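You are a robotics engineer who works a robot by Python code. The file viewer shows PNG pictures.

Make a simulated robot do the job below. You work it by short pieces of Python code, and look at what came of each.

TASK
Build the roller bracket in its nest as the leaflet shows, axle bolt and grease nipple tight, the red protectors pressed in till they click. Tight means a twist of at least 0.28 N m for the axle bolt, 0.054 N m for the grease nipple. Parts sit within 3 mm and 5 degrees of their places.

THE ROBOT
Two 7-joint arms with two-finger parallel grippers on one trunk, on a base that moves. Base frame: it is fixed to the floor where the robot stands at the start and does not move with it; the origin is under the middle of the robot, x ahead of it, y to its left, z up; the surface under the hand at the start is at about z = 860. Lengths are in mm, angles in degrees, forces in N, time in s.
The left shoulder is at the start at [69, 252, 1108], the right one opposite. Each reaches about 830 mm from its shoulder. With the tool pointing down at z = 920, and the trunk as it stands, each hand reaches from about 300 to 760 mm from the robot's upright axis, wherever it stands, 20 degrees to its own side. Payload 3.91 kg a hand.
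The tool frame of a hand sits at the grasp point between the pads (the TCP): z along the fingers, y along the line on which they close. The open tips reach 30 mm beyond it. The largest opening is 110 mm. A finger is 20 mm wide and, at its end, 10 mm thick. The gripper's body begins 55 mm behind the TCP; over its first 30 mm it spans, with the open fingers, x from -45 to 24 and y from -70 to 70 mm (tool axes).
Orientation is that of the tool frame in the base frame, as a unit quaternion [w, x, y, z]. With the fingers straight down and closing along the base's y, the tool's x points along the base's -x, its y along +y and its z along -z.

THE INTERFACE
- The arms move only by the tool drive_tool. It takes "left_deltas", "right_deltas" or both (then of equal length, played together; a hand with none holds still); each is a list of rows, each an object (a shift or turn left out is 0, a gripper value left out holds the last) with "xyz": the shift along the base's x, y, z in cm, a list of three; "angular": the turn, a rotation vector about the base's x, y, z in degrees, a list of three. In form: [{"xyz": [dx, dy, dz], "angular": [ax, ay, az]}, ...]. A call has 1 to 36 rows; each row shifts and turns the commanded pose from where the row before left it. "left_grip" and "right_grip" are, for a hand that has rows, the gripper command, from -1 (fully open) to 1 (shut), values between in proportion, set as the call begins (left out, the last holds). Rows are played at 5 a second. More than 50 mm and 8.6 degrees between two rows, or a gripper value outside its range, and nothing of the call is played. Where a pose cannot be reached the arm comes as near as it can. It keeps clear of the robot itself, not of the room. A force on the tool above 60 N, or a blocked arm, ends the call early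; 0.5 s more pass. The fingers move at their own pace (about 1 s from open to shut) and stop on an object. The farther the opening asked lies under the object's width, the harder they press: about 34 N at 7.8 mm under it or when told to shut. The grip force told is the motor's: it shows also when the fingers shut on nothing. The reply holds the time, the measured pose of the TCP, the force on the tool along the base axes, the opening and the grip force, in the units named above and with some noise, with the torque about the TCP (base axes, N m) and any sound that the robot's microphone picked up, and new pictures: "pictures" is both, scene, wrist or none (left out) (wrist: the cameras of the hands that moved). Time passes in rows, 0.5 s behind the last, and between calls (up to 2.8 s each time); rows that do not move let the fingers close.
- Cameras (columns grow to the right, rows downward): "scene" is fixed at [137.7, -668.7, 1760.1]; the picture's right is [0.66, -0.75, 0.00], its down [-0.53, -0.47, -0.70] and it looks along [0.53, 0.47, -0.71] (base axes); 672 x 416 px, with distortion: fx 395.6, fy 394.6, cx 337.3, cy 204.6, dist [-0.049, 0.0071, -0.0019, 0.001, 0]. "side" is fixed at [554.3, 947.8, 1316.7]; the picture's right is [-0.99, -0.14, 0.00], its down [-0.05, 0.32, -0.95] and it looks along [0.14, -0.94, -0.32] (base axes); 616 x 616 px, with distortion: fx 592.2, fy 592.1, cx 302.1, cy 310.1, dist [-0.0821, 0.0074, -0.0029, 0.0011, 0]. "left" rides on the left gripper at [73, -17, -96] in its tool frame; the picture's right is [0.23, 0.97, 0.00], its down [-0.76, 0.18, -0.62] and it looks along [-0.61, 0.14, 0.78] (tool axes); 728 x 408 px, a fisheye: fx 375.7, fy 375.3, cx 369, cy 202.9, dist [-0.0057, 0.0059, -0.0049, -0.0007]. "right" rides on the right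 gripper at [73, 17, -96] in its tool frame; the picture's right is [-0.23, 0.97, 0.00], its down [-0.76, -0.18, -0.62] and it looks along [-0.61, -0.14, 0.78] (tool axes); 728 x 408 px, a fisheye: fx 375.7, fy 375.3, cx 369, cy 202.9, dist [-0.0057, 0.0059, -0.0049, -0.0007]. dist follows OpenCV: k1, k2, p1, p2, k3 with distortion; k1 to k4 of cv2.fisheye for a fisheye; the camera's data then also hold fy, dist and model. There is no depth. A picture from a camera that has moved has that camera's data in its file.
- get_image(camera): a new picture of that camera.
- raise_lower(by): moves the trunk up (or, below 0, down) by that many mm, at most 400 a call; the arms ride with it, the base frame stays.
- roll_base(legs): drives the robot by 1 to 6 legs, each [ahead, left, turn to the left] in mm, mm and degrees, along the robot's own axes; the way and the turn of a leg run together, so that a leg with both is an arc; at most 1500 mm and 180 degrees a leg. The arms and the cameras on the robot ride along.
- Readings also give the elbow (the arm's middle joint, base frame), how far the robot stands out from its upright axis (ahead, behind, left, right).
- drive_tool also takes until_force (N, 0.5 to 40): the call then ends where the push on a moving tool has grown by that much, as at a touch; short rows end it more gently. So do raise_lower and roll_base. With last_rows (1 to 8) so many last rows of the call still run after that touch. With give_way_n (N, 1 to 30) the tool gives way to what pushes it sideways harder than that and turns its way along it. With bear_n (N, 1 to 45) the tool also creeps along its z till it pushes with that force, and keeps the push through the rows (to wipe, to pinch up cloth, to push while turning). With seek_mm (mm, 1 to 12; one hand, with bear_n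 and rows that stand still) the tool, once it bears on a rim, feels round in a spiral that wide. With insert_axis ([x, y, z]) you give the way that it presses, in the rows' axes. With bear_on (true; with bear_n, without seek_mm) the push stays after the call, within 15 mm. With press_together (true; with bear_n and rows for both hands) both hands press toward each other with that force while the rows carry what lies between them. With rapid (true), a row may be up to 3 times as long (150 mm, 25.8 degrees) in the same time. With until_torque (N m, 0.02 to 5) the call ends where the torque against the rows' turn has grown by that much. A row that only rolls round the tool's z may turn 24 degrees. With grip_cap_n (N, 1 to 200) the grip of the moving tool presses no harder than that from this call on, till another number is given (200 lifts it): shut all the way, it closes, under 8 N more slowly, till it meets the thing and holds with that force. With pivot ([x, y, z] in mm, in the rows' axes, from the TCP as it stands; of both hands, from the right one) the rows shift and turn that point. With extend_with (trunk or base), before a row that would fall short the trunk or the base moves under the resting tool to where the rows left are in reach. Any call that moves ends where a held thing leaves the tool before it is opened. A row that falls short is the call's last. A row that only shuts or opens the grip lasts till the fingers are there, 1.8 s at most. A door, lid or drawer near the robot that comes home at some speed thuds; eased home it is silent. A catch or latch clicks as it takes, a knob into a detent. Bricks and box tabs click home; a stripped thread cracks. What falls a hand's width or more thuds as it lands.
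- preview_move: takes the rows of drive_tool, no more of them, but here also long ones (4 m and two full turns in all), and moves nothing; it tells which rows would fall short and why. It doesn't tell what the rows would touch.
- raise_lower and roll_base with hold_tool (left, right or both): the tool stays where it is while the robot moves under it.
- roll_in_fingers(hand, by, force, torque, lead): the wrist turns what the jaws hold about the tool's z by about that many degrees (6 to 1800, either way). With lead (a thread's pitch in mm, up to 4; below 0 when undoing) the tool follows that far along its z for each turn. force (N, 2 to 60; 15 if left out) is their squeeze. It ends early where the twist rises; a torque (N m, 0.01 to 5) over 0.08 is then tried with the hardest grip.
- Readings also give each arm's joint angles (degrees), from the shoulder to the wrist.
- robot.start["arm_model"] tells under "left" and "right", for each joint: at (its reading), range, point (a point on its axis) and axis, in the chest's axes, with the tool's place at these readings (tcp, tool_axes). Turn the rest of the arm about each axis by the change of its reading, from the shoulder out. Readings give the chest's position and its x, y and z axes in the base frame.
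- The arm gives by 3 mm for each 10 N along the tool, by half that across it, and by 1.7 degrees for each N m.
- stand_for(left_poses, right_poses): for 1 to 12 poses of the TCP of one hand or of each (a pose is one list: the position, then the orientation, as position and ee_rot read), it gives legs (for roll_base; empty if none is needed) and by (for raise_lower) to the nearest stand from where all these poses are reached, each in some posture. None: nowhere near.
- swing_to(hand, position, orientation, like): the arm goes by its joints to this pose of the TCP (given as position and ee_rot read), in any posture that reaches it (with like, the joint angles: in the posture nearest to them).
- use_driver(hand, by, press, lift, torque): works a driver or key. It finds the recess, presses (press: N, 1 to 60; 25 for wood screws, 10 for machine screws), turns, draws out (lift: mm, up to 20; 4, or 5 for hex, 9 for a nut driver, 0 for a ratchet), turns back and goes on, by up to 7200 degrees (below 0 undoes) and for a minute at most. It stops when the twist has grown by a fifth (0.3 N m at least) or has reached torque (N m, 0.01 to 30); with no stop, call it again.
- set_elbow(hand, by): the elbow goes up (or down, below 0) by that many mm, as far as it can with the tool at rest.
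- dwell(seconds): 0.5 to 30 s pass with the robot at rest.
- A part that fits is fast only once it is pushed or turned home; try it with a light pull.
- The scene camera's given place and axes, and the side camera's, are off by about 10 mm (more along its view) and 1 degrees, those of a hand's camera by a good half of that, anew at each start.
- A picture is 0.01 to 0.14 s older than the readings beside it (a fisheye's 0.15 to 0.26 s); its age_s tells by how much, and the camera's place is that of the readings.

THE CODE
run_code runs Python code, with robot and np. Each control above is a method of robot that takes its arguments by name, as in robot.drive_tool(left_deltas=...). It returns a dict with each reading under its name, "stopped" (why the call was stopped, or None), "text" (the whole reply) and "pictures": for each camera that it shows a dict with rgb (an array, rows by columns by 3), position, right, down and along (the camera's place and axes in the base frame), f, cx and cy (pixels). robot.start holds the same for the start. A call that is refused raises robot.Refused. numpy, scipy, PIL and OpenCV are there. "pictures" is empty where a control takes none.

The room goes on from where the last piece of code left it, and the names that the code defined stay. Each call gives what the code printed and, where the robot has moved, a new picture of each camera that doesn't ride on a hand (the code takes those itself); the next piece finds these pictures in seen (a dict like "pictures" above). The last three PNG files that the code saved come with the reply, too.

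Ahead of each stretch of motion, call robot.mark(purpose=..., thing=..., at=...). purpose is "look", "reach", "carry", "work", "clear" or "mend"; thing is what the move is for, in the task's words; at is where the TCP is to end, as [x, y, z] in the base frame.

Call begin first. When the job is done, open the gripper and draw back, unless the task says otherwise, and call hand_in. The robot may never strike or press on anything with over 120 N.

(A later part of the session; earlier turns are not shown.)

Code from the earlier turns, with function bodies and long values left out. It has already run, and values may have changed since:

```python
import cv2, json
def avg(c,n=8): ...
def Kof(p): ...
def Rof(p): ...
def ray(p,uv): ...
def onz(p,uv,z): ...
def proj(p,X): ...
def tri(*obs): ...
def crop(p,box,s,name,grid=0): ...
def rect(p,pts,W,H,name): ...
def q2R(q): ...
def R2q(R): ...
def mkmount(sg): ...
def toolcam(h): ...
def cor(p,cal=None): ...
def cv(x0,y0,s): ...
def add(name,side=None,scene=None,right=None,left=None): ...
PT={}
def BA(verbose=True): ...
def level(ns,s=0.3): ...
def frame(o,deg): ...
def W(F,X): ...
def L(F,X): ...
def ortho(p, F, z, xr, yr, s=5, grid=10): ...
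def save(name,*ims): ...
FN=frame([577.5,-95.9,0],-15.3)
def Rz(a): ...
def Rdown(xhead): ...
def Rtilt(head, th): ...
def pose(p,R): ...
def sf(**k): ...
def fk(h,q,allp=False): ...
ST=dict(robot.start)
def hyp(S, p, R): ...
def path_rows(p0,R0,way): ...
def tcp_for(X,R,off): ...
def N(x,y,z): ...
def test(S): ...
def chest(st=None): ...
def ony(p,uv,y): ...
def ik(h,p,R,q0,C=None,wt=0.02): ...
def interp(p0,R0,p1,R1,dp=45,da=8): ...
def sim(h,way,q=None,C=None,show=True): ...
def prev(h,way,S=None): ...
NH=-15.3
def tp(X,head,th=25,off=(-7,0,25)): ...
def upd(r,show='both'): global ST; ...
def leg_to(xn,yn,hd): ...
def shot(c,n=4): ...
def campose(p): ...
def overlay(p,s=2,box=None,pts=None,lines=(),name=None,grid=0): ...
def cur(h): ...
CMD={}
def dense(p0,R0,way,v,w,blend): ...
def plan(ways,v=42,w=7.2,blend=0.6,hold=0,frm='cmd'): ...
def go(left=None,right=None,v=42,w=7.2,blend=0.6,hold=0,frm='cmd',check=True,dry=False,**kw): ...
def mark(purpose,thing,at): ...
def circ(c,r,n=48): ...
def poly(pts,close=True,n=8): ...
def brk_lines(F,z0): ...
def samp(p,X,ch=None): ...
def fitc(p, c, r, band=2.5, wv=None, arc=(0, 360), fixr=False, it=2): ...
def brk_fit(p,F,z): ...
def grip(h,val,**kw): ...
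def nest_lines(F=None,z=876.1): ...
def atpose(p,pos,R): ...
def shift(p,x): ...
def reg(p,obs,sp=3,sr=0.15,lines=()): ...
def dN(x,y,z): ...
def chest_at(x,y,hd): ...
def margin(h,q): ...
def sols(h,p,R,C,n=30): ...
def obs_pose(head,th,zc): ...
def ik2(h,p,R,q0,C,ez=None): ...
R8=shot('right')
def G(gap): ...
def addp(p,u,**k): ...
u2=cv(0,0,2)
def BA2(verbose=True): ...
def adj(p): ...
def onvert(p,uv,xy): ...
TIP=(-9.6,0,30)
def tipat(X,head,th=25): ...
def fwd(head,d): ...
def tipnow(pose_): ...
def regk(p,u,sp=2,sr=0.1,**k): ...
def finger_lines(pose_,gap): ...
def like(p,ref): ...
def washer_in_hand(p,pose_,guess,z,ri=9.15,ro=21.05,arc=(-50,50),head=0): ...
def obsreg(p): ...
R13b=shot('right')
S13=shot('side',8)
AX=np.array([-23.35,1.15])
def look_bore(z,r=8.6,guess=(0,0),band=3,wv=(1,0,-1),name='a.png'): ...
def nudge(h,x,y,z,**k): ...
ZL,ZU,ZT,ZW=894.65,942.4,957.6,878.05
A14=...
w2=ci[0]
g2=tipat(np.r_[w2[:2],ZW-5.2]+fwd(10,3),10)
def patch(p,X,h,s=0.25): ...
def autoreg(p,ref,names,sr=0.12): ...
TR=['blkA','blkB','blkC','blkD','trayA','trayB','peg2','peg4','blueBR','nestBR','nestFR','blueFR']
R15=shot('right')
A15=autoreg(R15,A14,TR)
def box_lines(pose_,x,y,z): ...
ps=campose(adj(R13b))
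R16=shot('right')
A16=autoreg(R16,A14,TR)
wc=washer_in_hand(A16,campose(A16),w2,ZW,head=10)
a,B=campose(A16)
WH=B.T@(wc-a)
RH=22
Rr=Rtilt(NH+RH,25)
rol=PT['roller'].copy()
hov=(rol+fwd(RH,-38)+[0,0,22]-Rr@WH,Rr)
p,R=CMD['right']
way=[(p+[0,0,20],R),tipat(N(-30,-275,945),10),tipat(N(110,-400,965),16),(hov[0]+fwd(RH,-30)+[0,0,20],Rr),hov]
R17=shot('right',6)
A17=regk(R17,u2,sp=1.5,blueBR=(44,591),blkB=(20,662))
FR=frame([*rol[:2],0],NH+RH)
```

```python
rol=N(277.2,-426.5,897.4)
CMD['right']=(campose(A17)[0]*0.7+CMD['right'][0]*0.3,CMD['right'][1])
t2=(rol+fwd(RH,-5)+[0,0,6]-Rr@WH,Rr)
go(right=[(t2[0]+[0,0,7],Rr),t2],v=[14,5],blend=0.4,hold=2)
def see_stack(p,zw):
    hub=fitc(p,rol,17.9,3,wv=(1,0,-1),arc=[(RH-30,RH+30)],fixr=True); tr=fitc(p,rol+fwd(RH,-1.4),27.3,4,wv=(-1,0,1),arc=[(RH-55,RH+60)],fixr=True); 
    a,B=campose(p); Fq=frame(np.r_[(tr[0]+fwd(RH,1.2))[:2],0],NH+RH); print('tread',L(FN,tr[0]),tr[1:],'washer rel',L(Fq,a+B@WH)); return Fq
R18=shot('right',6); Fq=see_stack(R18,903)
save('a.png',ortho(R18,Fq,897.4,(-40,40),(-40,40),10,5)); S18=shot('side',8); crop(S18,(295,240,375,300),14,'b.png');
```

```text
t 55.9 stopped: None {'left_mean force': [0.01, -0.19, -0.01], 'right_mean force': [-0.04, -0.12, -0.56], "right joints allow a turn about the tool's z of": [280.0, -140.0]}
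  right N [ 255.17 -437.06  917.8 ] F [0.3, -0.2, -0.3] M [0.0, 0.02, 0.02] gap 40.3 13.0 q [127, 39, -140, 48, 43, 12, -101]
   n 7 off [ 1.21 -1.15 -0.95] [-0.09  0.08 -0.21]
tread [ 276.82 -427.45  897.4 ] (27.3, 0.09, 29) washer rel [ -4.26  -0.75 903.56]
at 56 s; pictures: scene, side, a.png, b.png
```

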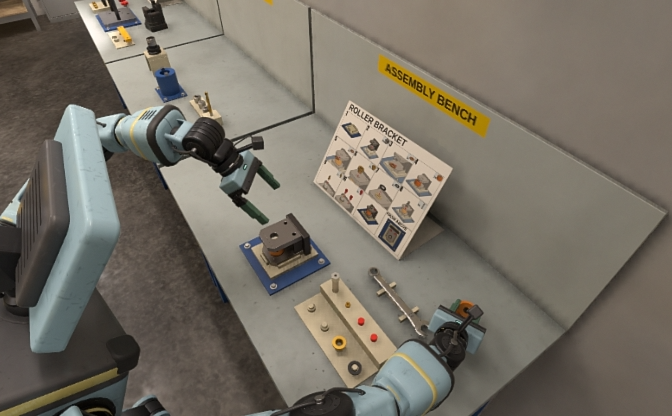

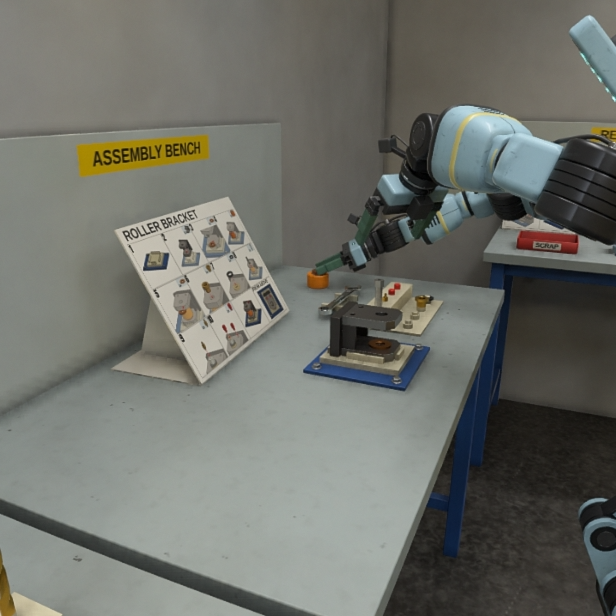

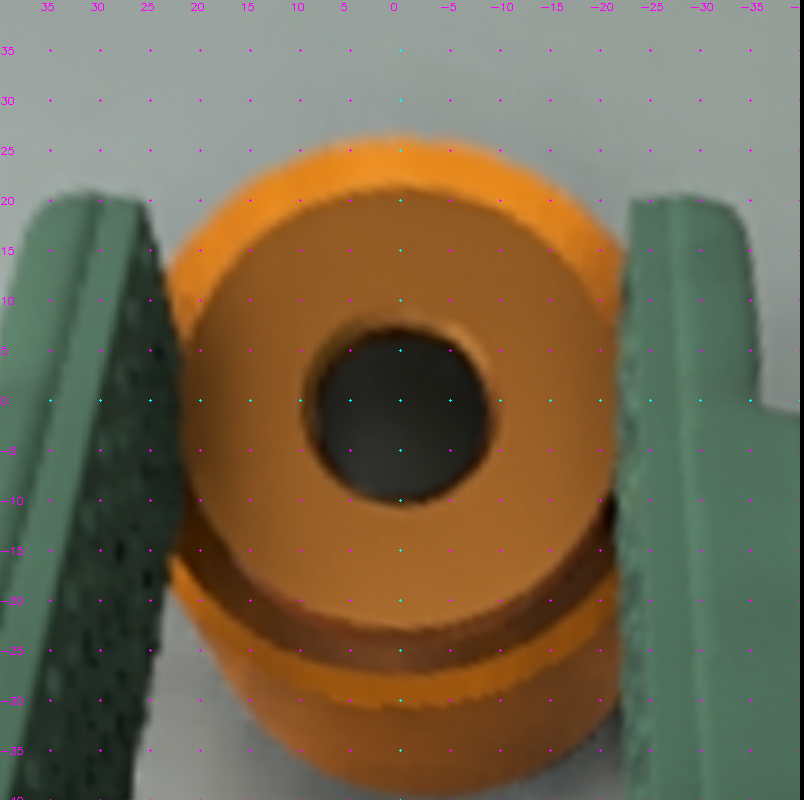

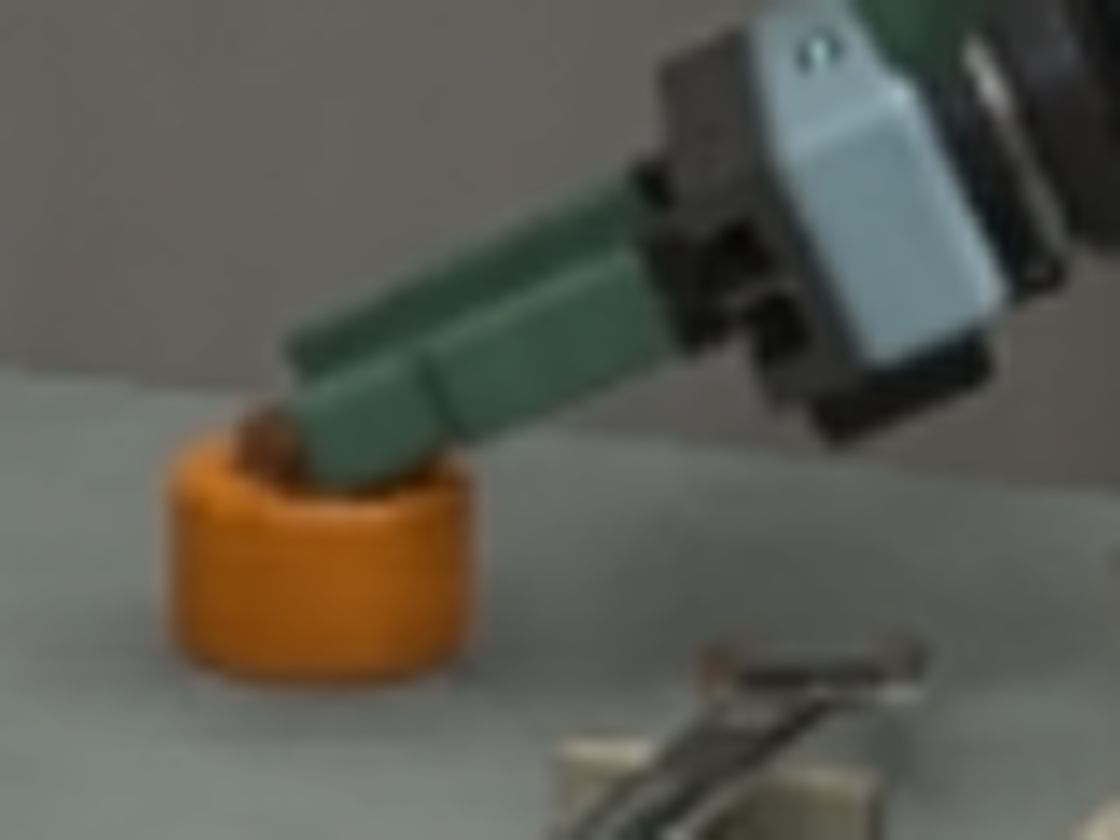

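```python
p,R=CMD['right']; print(tipnow(CMD['right']))
gR=(p+[0,0,865.8-tipnow(CMD['right'])[2]]+Rz(NH+RH)@[0.3,0.7,0],R)
mark('reach','roller',gR[0])
grip('right',G(70))
R19=shot('right',6)
go(right=[gR],v=8,blend=0.4,hold=1,until_force=6)
R20=shot('right',6); S20=shot('side',8); crop(S20,(295,240,375,320),12,'b.png')
def stack_rel(p,name):
    tr=fitc(p,rol+fwd(RH,-1.4),27.3,4,wv=(-1,0,1),arc=[(RH-60,RH+60)]); w=fitc(p,rol+fwd(RH,-4.3)+[0,0,3.6],21.05,3,wv=(1,0.5,0),arc=[(RH-100,RH+100)]); wi=fitc(p,w[0],9.2,1.2,wv=(1,0,0),arc=[(RH+100,RH+260)],fixr=True)
    Fq=frame(np.r_[(tr[0]+fwd(RH,1.2))[:2],0],NH+RH); a,B=campose(p)
    print('tread',tr[1:],'washer',L(Fq,w[0]),w[1:],L(Fq,wi[0]),'tip',L(Fq,a+B@np.array(TIP))); save(name,ortho(p,Fq,897.4,(-45,35),(-40,40),10,5))
stack_rel(R19,'a.png'); stack_rel(R20,'c.png')
```

```text
[ 275.41 -427.24  897.37]
t 56.7 stopped: None {'left_mean force': [-0.01, 0.46, -0.01], 'right_mean force': [0.13, -0.12, -0.12], "right joints allow a turn about the tool's z of": [280.0, -140.0]}
  right N [ 255.2  -437.15  917.9 ] F [-0.1, 0.2, -0.1] M [0.03, 0.0, -0.01] gap 69.5 0.0 q [127, 39, -140, 48, 43, 12, -101]
t 58.6 stopped: None {"right joints allow a turn about the tool's z of": [280.0, -130.0]}
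  right N [ 255.87 -435.83  889.1 ] F [-0.5, 0.2, -0.5] M [-0.01, -0.02, -0.03] gap 69.5 0.1 q [120, 40, -130, 44, 33, 12, -98]
   n 7 off [ 1.89 -0.68  1.92] [-0.09  0.08 -0.21]
tread (27.28, 0.05, 30) washer [ -4.67  -0.91 901.  ] (21.13, 0.07, 50) [ -5.12  -1.02 901.  ] tip [ -1.25  -0.95 897.64]
tread (26.65, 0.04, 30) washer [ -4.63  -1.03 901.  ] (20.87, 0.05, 50) [ -4.83  -1.12 901.  ] tip [  0.41  -0.06 865.74]
at 59 s; pictures: scene, side, b.png, a.png, c.png
```

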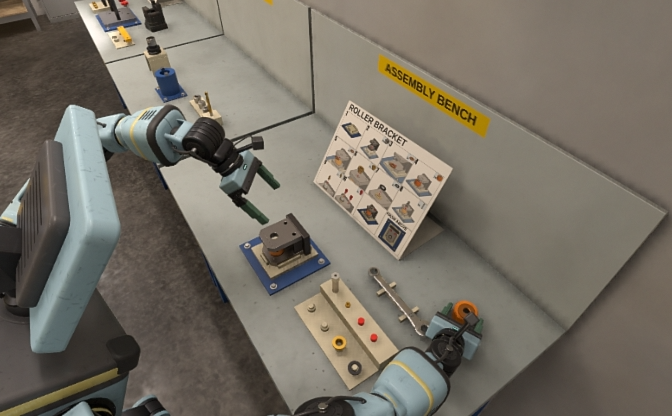

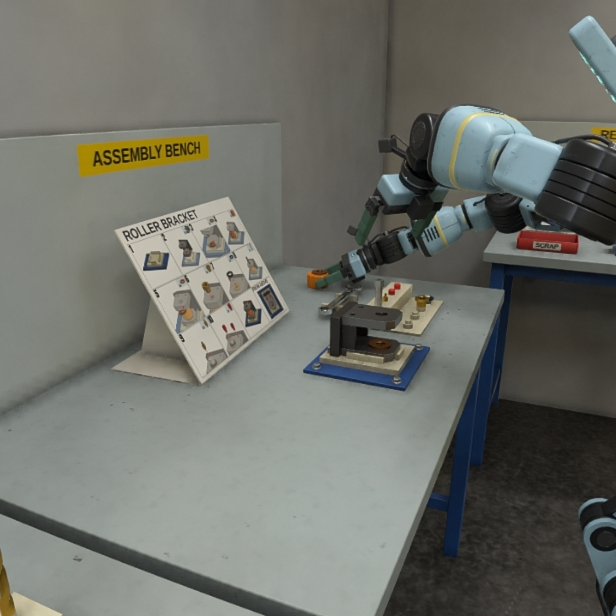

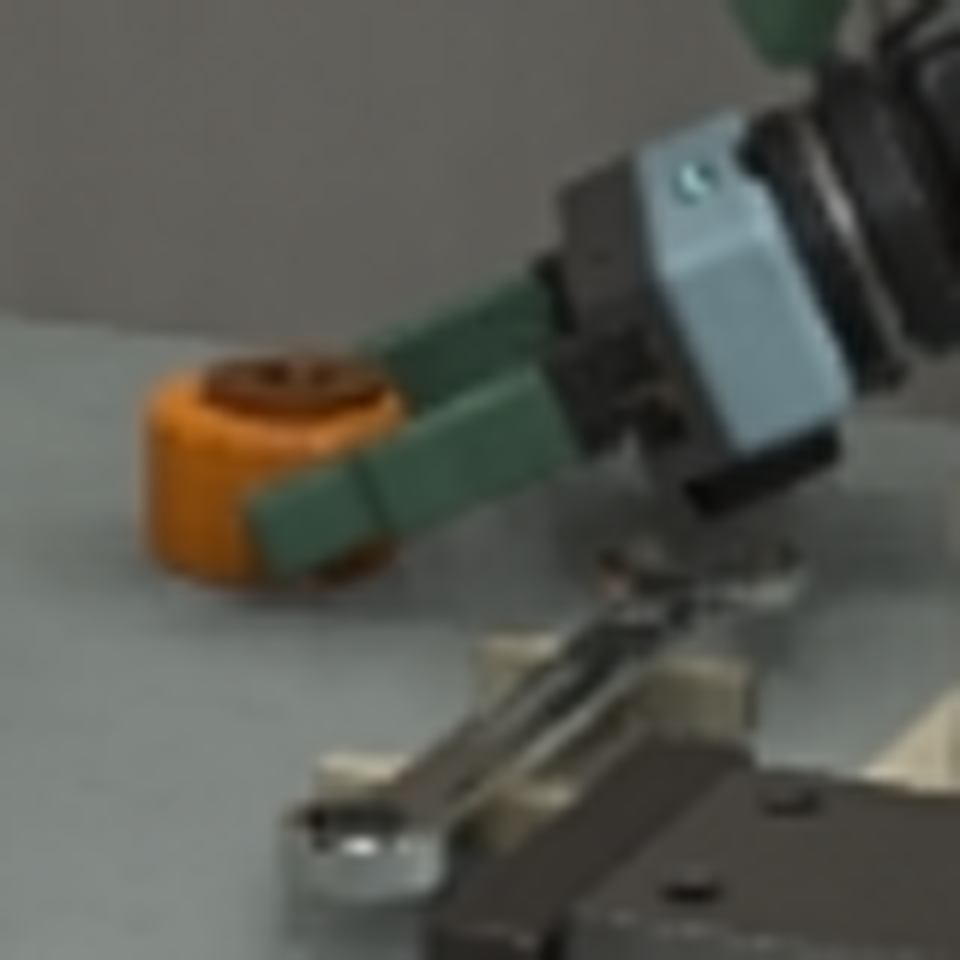

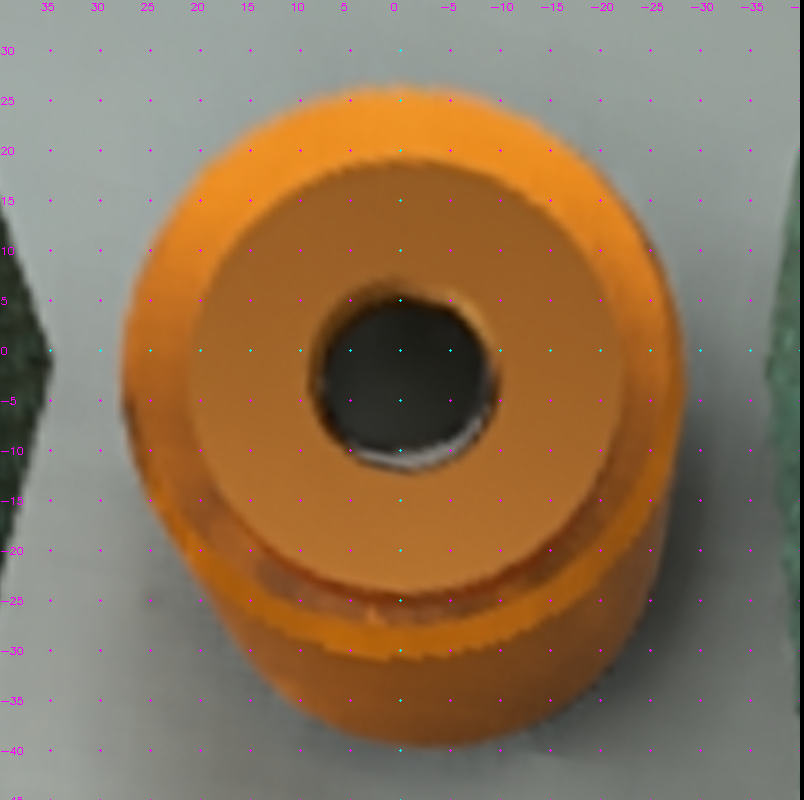

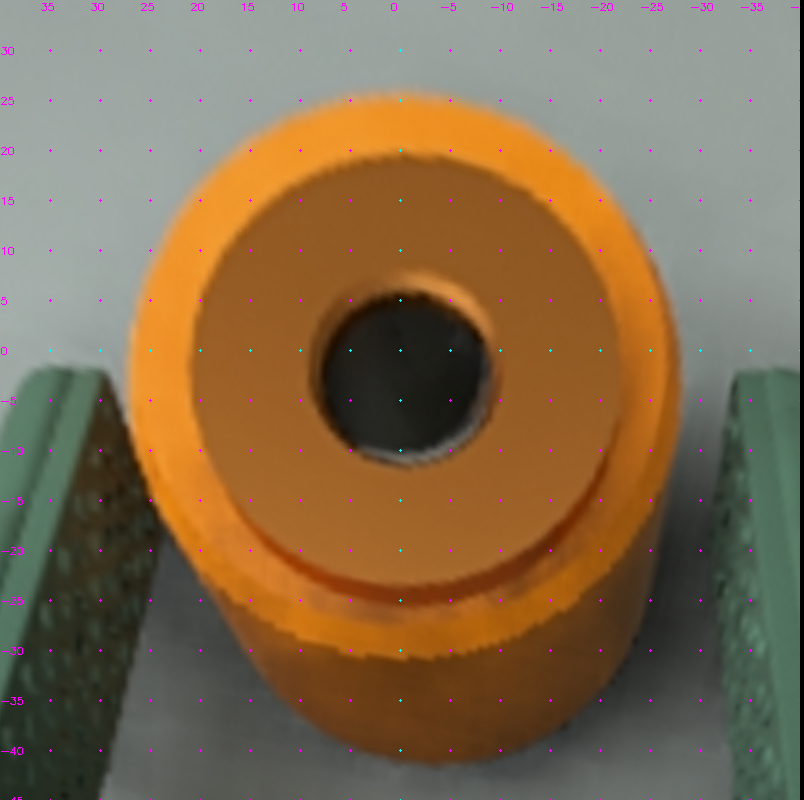

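```python
nudge('right',-1.2,-0.5,-2.0,hold=0)
grip('right',1,grip_cap_n=25)
R21=shot('right',6); stack_rel(R21,'c.png')
def circ3d(p,guess,r,arc,wv=(1,0.5,0)):
    # centre of a level circle of known radius, in the tool frame
    c,rr,e,n=fitc(p,guess,r,3,wv=wv,arc=arc,it=3); o=cor(p)['position']; X=o+(c-o)*r/rr; a,B=campose(p); print('  r',rr,e,n); return B.T@(X-a)
W2H=circ3d(R21,rol+fwd(RH,-4.3)+[0,0,3.6],21.08,[(RH-100,RH+100)]); print(W2H, Rtilt(0,25)@(W2H-TIP))
assert 54<ST['right_finger_gap']<60
Rw=Rtilt(NH,25)
ZW2=ZL+3.6+36.1+3.6
pre=(N(AX[0]-4.7-72,AX[1]-0.9,ZW2+2.2)-Rw@W2H,Rw); print(tipnow(pre))
p,R=CMD['right']
way=[(p+[0,0,45]+fwd(RH,-5),R),tipat(N(170,-440,965),20),tipat(N(-60,-300,965),16),tipat(N(-110,-130,925),8),pre]
sim('right',way)
go(right=way,v=[14,30,36,36,30],blend=0.8,hold=2,dry=True)
```

```text
t 59.2 stopped: None {"right joints allow a turn about the tool's z of": [290.0, -130.0]}
  right N [ 253.61 -436.66  886.5 ] F [-0.5, -1.2, 0.6] M [0.0, 0.0, 0.01] gap 69.5 0.1 q [120, 40, -130, 45, 33, 11, -98]
   n 1 off [ 0.83 -1.01  1.32] [-0.07  0.02 -0.21]
t 60.5 stopped: None {'left_mean force': [-0.24, -0.13, -0.05], 'right_mean force': [-0.2, 0.12, 0.03], "right joints allow a turn about the tool's z of": [290.0, -130.0]}
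  right N [ 253.56 -436.46  886.3 ] F [0.7, -0.4, 0.4] M [-0.02, -0.01, 0.0] gap 57.1 20.2 q [120, 40, -130, 45, 33, 11, -99]
tread (26.73, 0.05, 30) washer [ -4.64  -0.91 901.  ] (20.96, 0.05, 50) [ -4.68  -0.98 901.  ] tip [ -1.62   0.37 864.34]
  r 20.97 0.05 50
[22.05  1.17 12.35] [-2.62 -1.17 36.14]
[-97.43   1.42 904.01]
   [ 701. -583.  930.] [ 129.   42. -136.   52.   33.   10.  -95.] err 0.0 elbow [ 248. -558. 1128.]
   [ 602. -567.  986.] [ 151.   61. -142.   90.   31.   -9. -100.] err 0.0 elbow [ 147. -626. 1179.]
   [ 417. -370.  986.] [ 154.   64. -138.  144.   14.  -63.  -78.] err 5.9 elbow [ 129. -634. 1181.]
   [ 414. -189.  946.] [ 136.   17. -122.  134.   29. -100.  -50.] err 7.5 elbow [ 314. -424. 1183.]
   [462. -63. 925.] [ 127.   -6. -114.  104.   38. -102.  -53.] err 0.0 elbow [ 331. -293. 1140.]
29 rows: right hand would fall short: row 16, 17 (row 16: joint 4 at its end (1 is at the shoulder); short by 4.0 mm and 0.0 degrees; another posture of the arm reaches the last pose; with extend_with the robot looks for a place from which the rows are in reach)
at 61 s; pictures: scene, side, c.png
```

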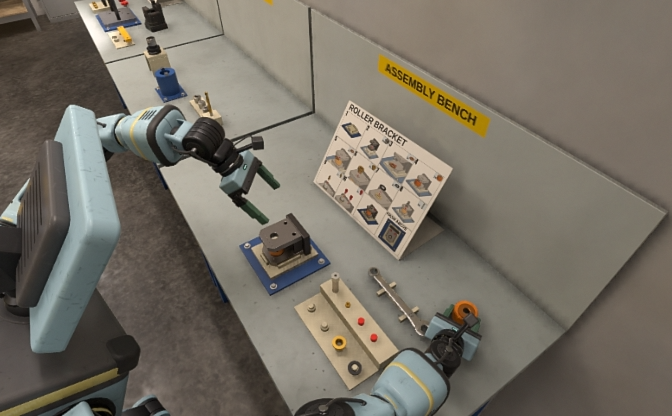

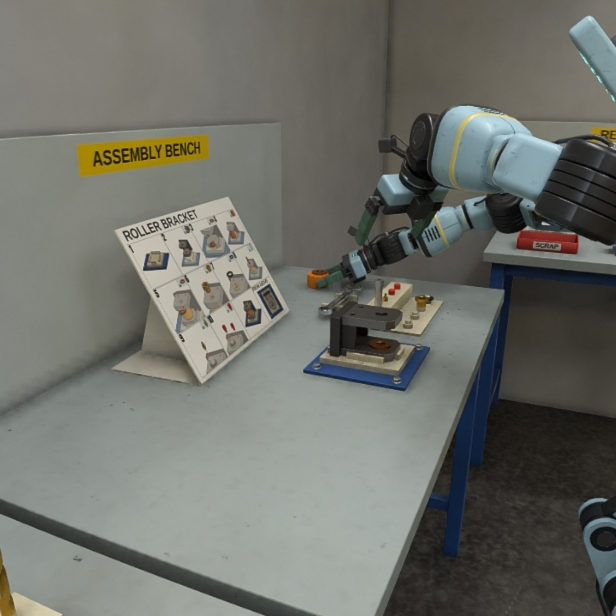

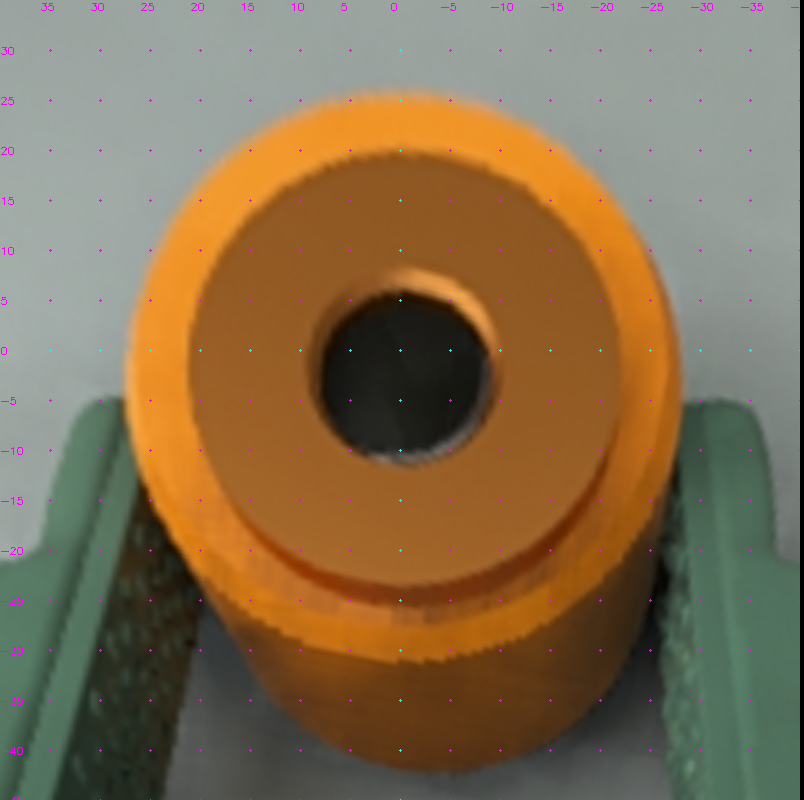

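```python
way=[(p+[0,0,45]+fwd(RH,-5),R),tipat(N(170,-435,955),20),tipat(N(-25,-285,950),14),tipat(N(-80,-170,925),9),tipat(N(-105,-70,908),4),pre]
mark('carry','roller',pre[0]+dN(72,0,-2))
go(right=way,v=[14,30,36,36,32,25],blend=0.8,hold=2)
R22=shot('right',6); L22=shot('left',6); S22=shot('side',12)
overlay(R22,pts=list(PT),name='a.png'); crop(S22,(350,295,450,375),13,'b.png',5); crop(L22,(250,130,450,300),6,'c.png');
```

```text
t 66.2 stopped: None {'left_mean force': [0.04, -0.42, -0.03], 'right_mean force': [0.14, -0.41, -3.39], "right joints allow a turn about the tool's z of": [250.0, -90.0]}
  right N [-119.01    1.86  926.5 ] F [-0.8, 0.2, -3.4] M [0.03, 0.07, 0.0] gap 57.1 20.7 q [116, -2, -105, 103, 26, -108, -65]
   n 28 off [1.55 0.45 1.11] [0.07 0.23 0.37]
at 66 s; pictures: scene, side, a.png, b.png, c.png
```

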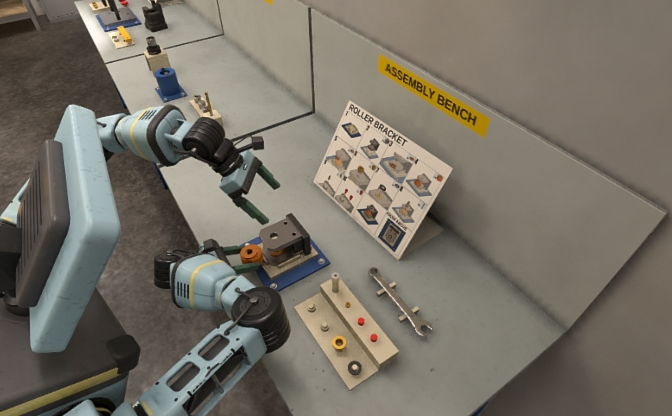

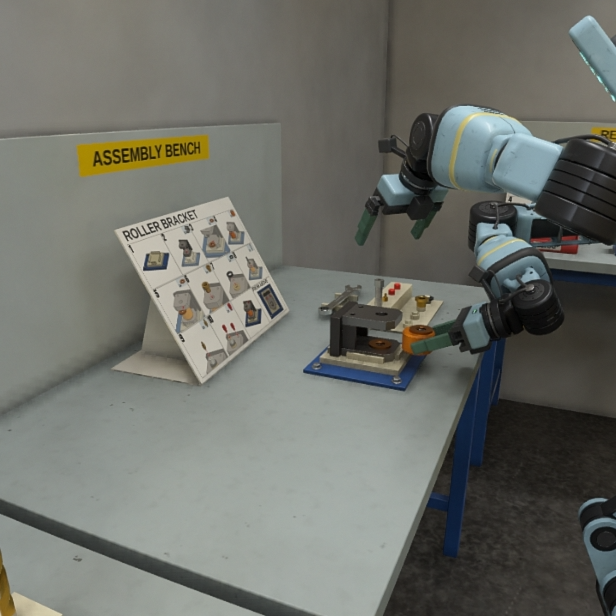

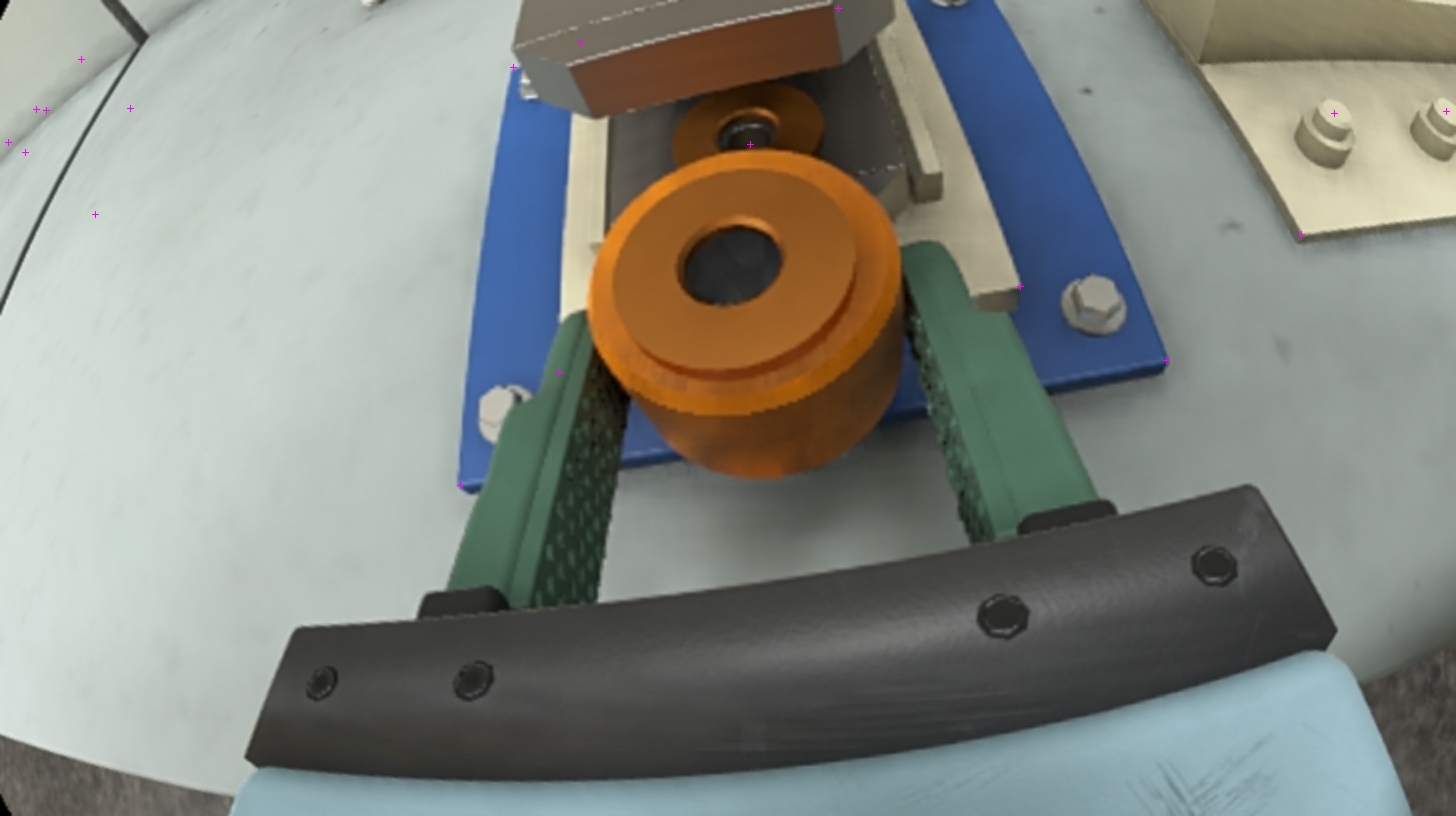

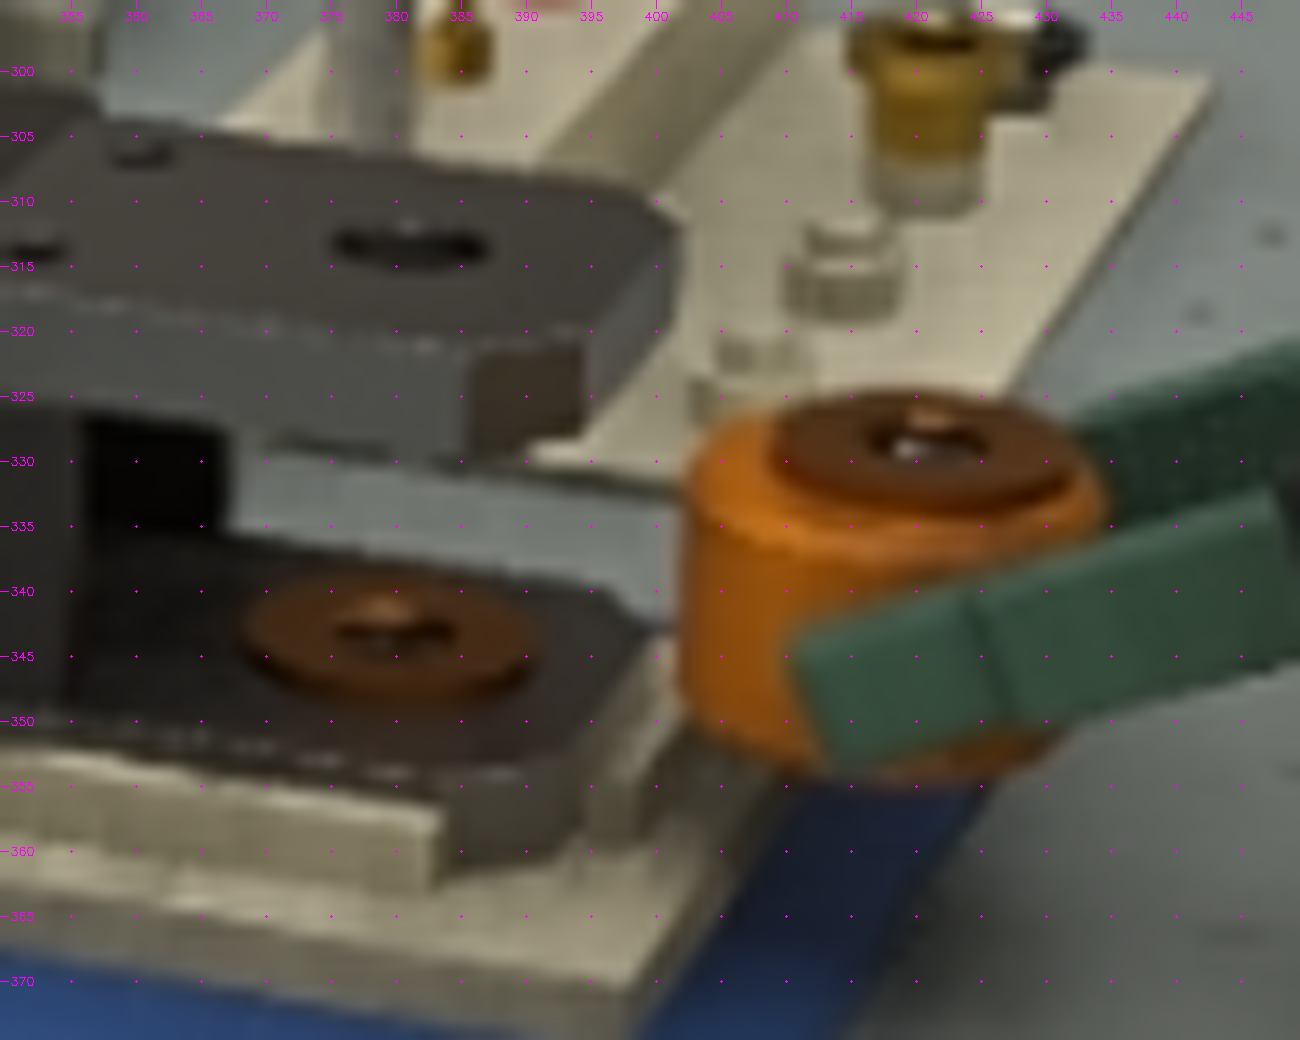

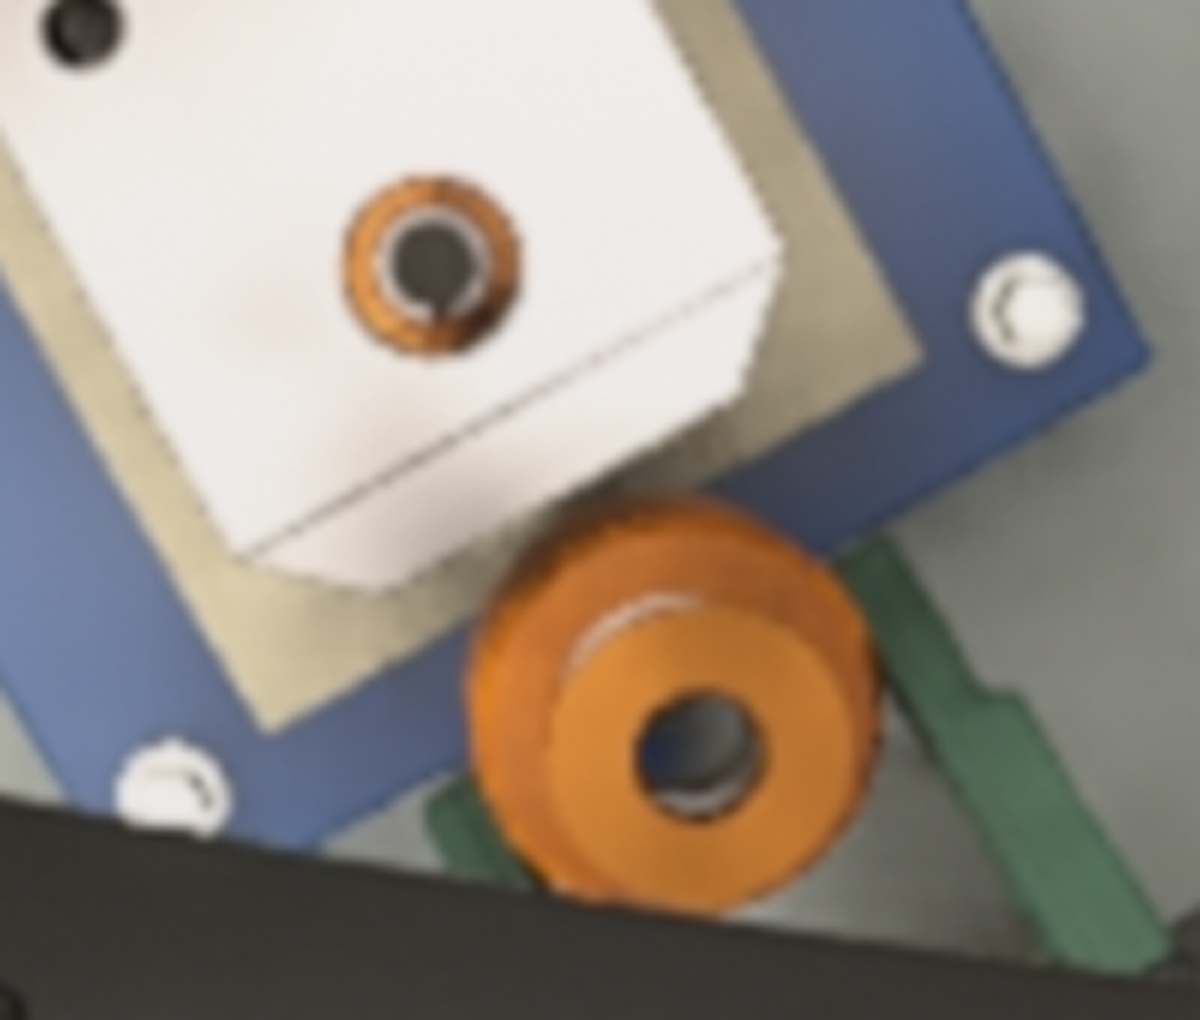

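```python
R22=shot('right',6); L22=shot('left',6); S22=shot('side',12)
A22=regk(R22,u2,sp=3,cU1=(835,3),nestFR=(1019,286),blueFR=(1166,360),blueFL=(459,484),trayA=(1300,234),peg1=(1334,113))
a,B=campose(A22); X=a+B@W2H; print('right cam: washer top',L(FN,X),'want',ZW2+2.2,'ceiling',ZU)
print('in hand now',circ3d(A22,X,21.08,[(-100,100)]),W2H)
B22=obsreg(L22); c=fitc(B22,X,21.05,2,wv=(0,-1,0),arc=[(-130,130)]); ci=fitc(B22,X,9.2,2,wv=(1,0.5,0)); print('left',L(FN,c[0]),c[1:],L(FN,ci[0]),ci[1:])
T,e=tri((cor(B22),proj(cor(B22),ci[0])),(cor(A22),proj(cor(A22),X))); print('left+right',L(FN,T),e)
us=cv(350,295,13)
print('side: w2',onvert(S22,us(926,443),X),'w1',onvert(S22,us(393,632),N(*AX,0)),'top',onvert(S22,us(410,247),N(*AX,0)))
rc=X+dN(4.7,0.9,0)
ln=[circ(X,21.08),circ(rc-[0,0,3.6+4],29),circ(rc-[0,0,3.6+36.1-4],29),circ(rc-[0,0,3.6+36.1],26),circ(N(*AX,ZL+3.6),21.08),circ(N(*AX,ZL),21.08)]
FHh=frame(N(-23.7,0.6,0),NH)
ch=[(62,39.5),(-19.9,39.5),(-32.8,26.3),(-32.8,-26.3),(-19.9,-39.5),(62,-39.5)]
ln2=[W(FHh,poly([(x,y,z) for x,y in ch[:4]],False)) for z in (ZL,ZU,ZT)]
overlay(S22,13,(350,295,450,375),lines=ln+ln2,name='b.png'); overlay(A22,4,(240,0,500,260),lines=ln+ln2,name='a.png')
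save('c.png',crop(R21,(280,60,480,250),3.5,None),crop(R22,(280,60,480,250),3.5,None))
```

```text
reg [-0.23 -0.52 -0.76] [-0.04 -0.05  0.03] res 3.0
right cam: washer top [-99.21   0.99 940.04] want 940.1500000000001 ceiling 942.4
  r 21.11 0.05 50
in hand now [22.42  0.1  12.8 ] [22.05  1.17 12.35]
left [-99.48   2.8  940.04] (21.05, 0.11, 59) [-99.56   2.88 940.04] (9.32, 0.14, 90)
left+right [-99.4    1.92 940.15] [1.0, 1.0]
side: w2 (np.float64(939.48), np.float64(2.21)) w1 (np.float64(899.36), np.float64(1.14)) top (np.float64(957.92), np.float64(1.29))
at 66 s; pictures: b.png, a.png, c.png
```

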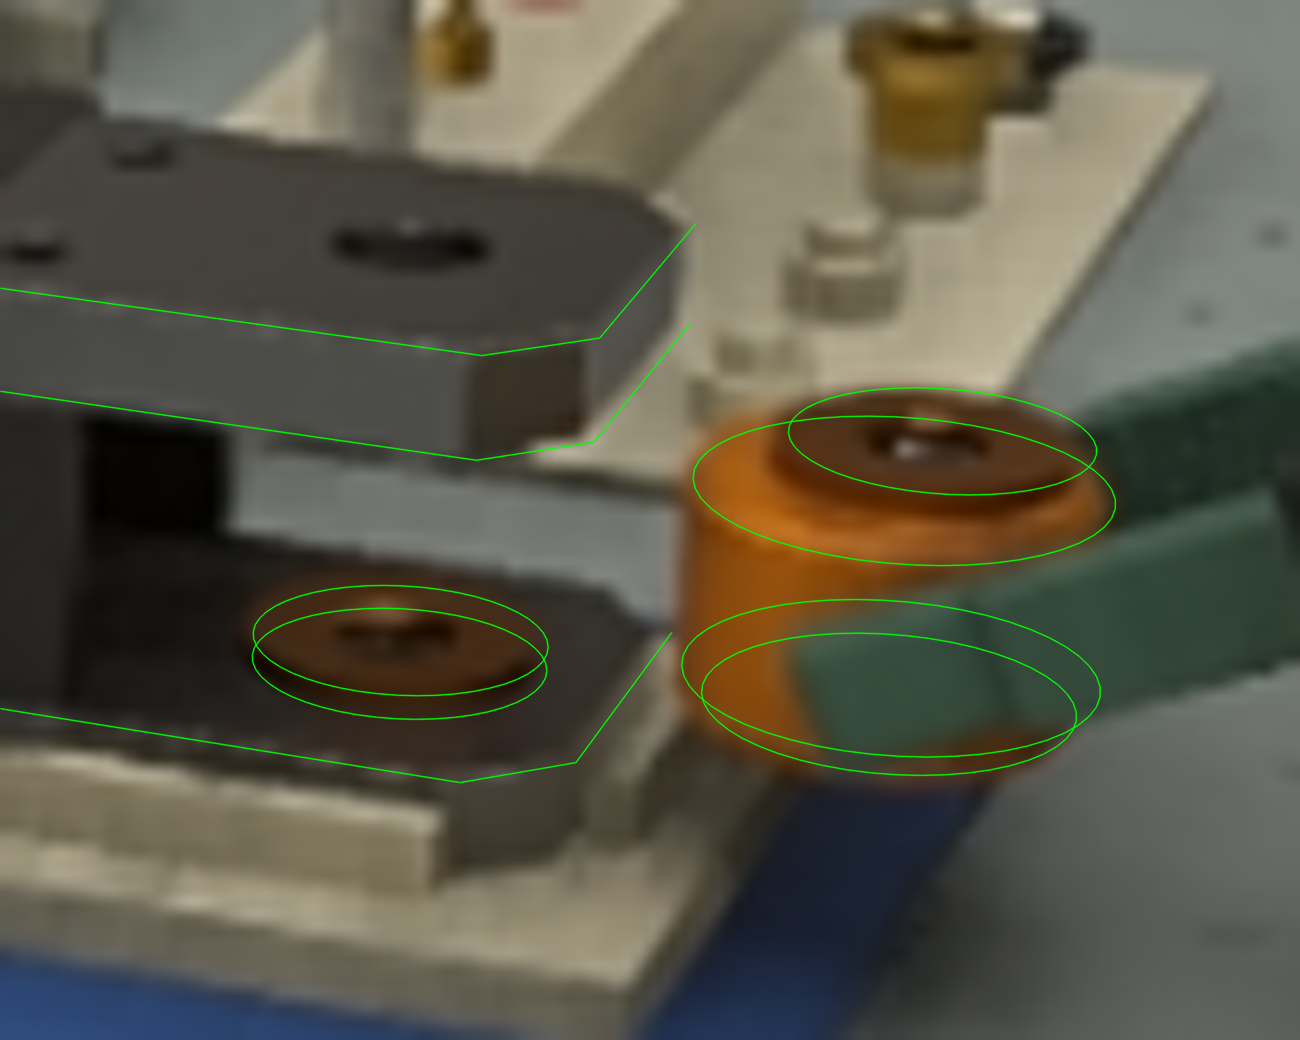

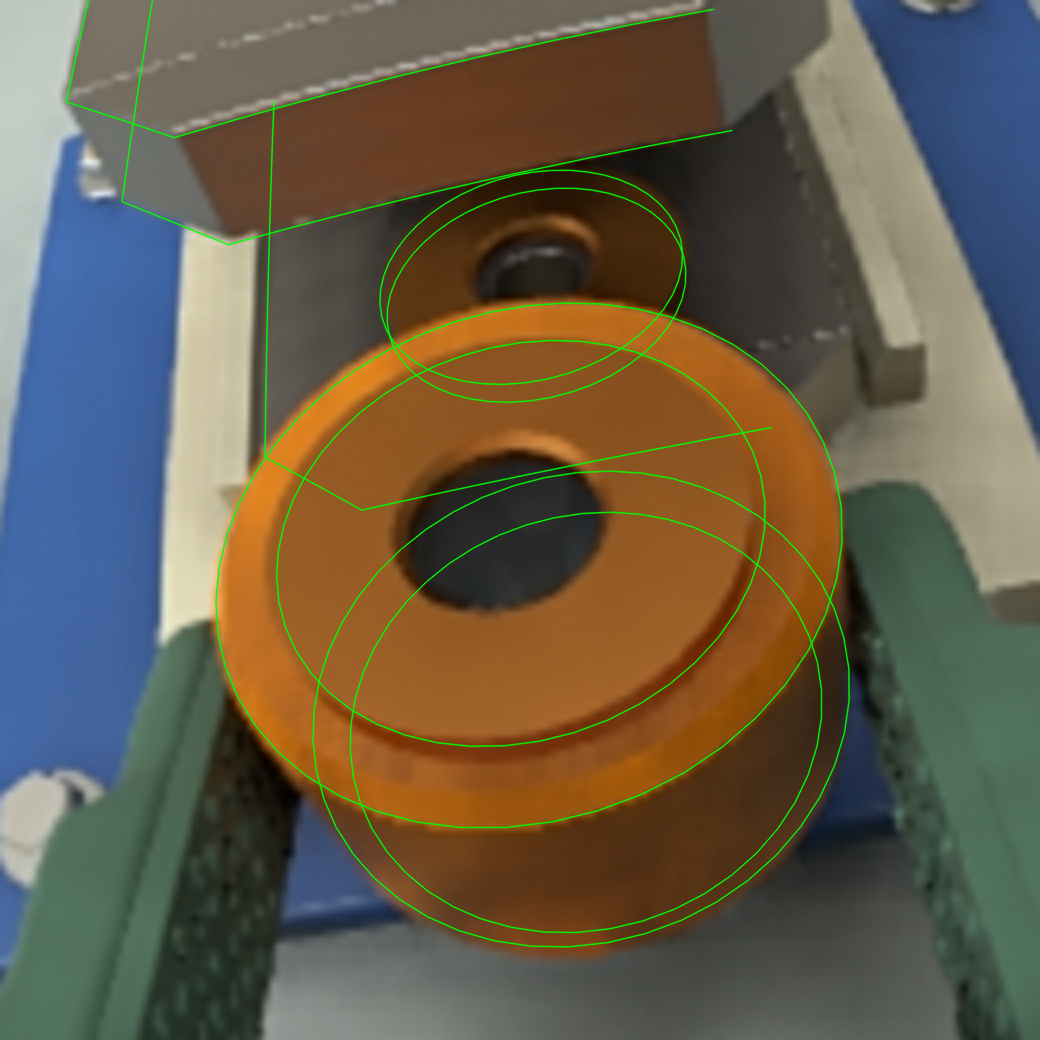

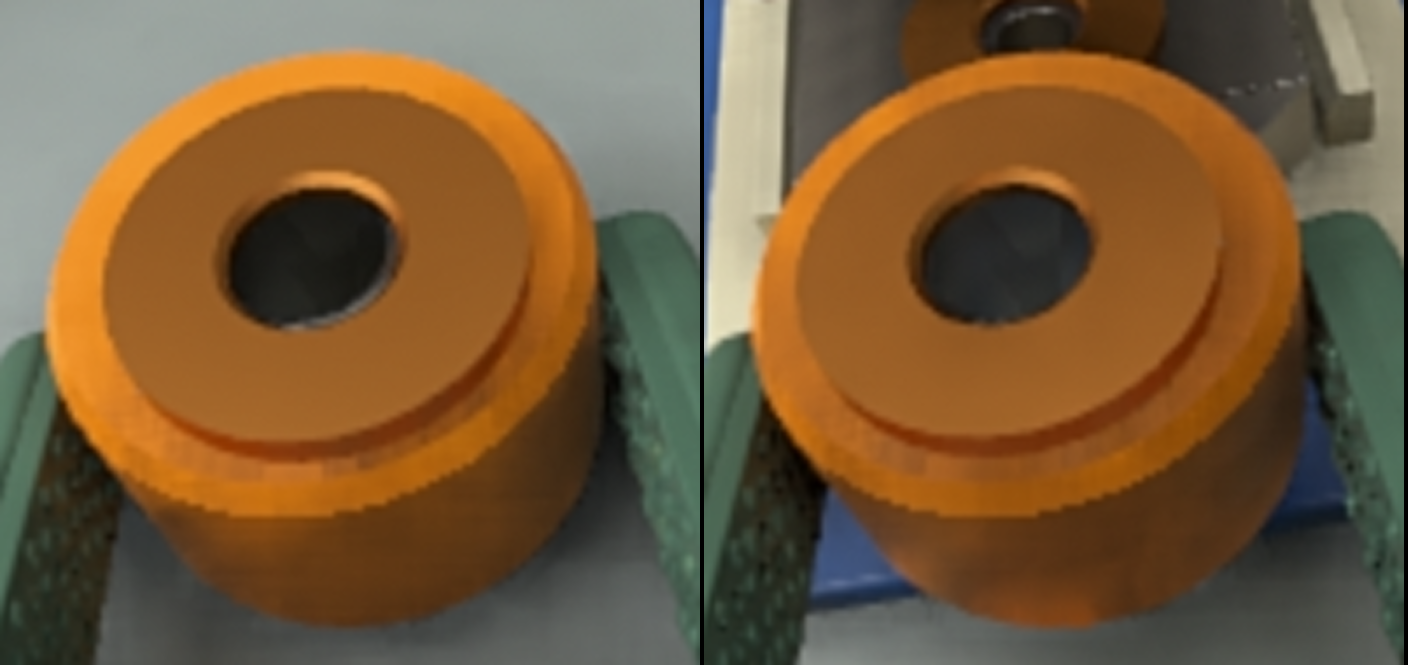

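```python
W2H=np.array([22.42,0.1,12.8])
nudge('right',20,-1.2,0.7,v=8,blend=0.4)
R23=shot('right',6); L23=shot('left',6); S23=shot('side',12)
A23=autoreg(R23,A22,['nestFR','blueFR','blueFL','trayA','peg1','cU1'])
def show_stack(A,Lp,S):
    a,B=campose(A); X=a+B@W2H; print('washer top',L(FN,X))
    rc=X+dN(4.1,0,0)
    ln=[circ(X,21.08),circ(rc-[0,0,3.6+4],29),circ(rc-[0,0,3.6+37-4],29),circ(rc-[0,0,3.6+37],26),circ(N(*AX,ZL+3.6),21.08)]
    overlay(S,13,(350,295,450,375),lines=ln+ln2,name='b.png'); overlay(A,lines=ln[:1]+ln2,pts=['H','cU1','cU2','blkA','trayA','blueFR','nestFR','blueBR'],name='a.png'); return X
X=show_stack(A23,L23,S23); B23=obsreg(L23); ci=fitc(B23,X,9.2,2,wv=(1,0.5,0)); print('left',L(FN,ci[0]),ci[1:])
e=look_bore(ZL+3.6,r=9.2,band=1.8,name='c.png')
```

```text
t 67.5 stopped: None {'left_mean force': [0.08, 0.5, -0.3], 'right_mean force': [0.22, 0.29, -3.25], "right joints allow a turn about the tool's z of": [260.0, -100.0]}
  right N [-99.7   -0.11 926.7 ] F [0.0, -0.4, -3.1] M [0.01, 0.08, -0.01] gap 57.1 20.1 q [117, -1, -105, 101, 26, -105, -66]
   n 6 off [ 0.86 -0.33  0.61] [0.06 0.07 0.21]
reg [ 0.41 -0.25 -0.09] [-0.1   0.01  0.23] res 1.9
reg [ 0.48 -0.36 -0.2 ] [-0.1   0.01  0.23] res 1.9
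  used ['blueFR', 'blueFL', 'trayA', 'peg1']
washer top [-78.81   0.32 940.52]
left [-79.47   1.23 940.52] (9.43, 0.13, 90)
  off axis [-0.13  0.2 ] (9.2, 0.2, 90)
at 68 s; pictures: scene, side, b.png, a.png, c.png
```

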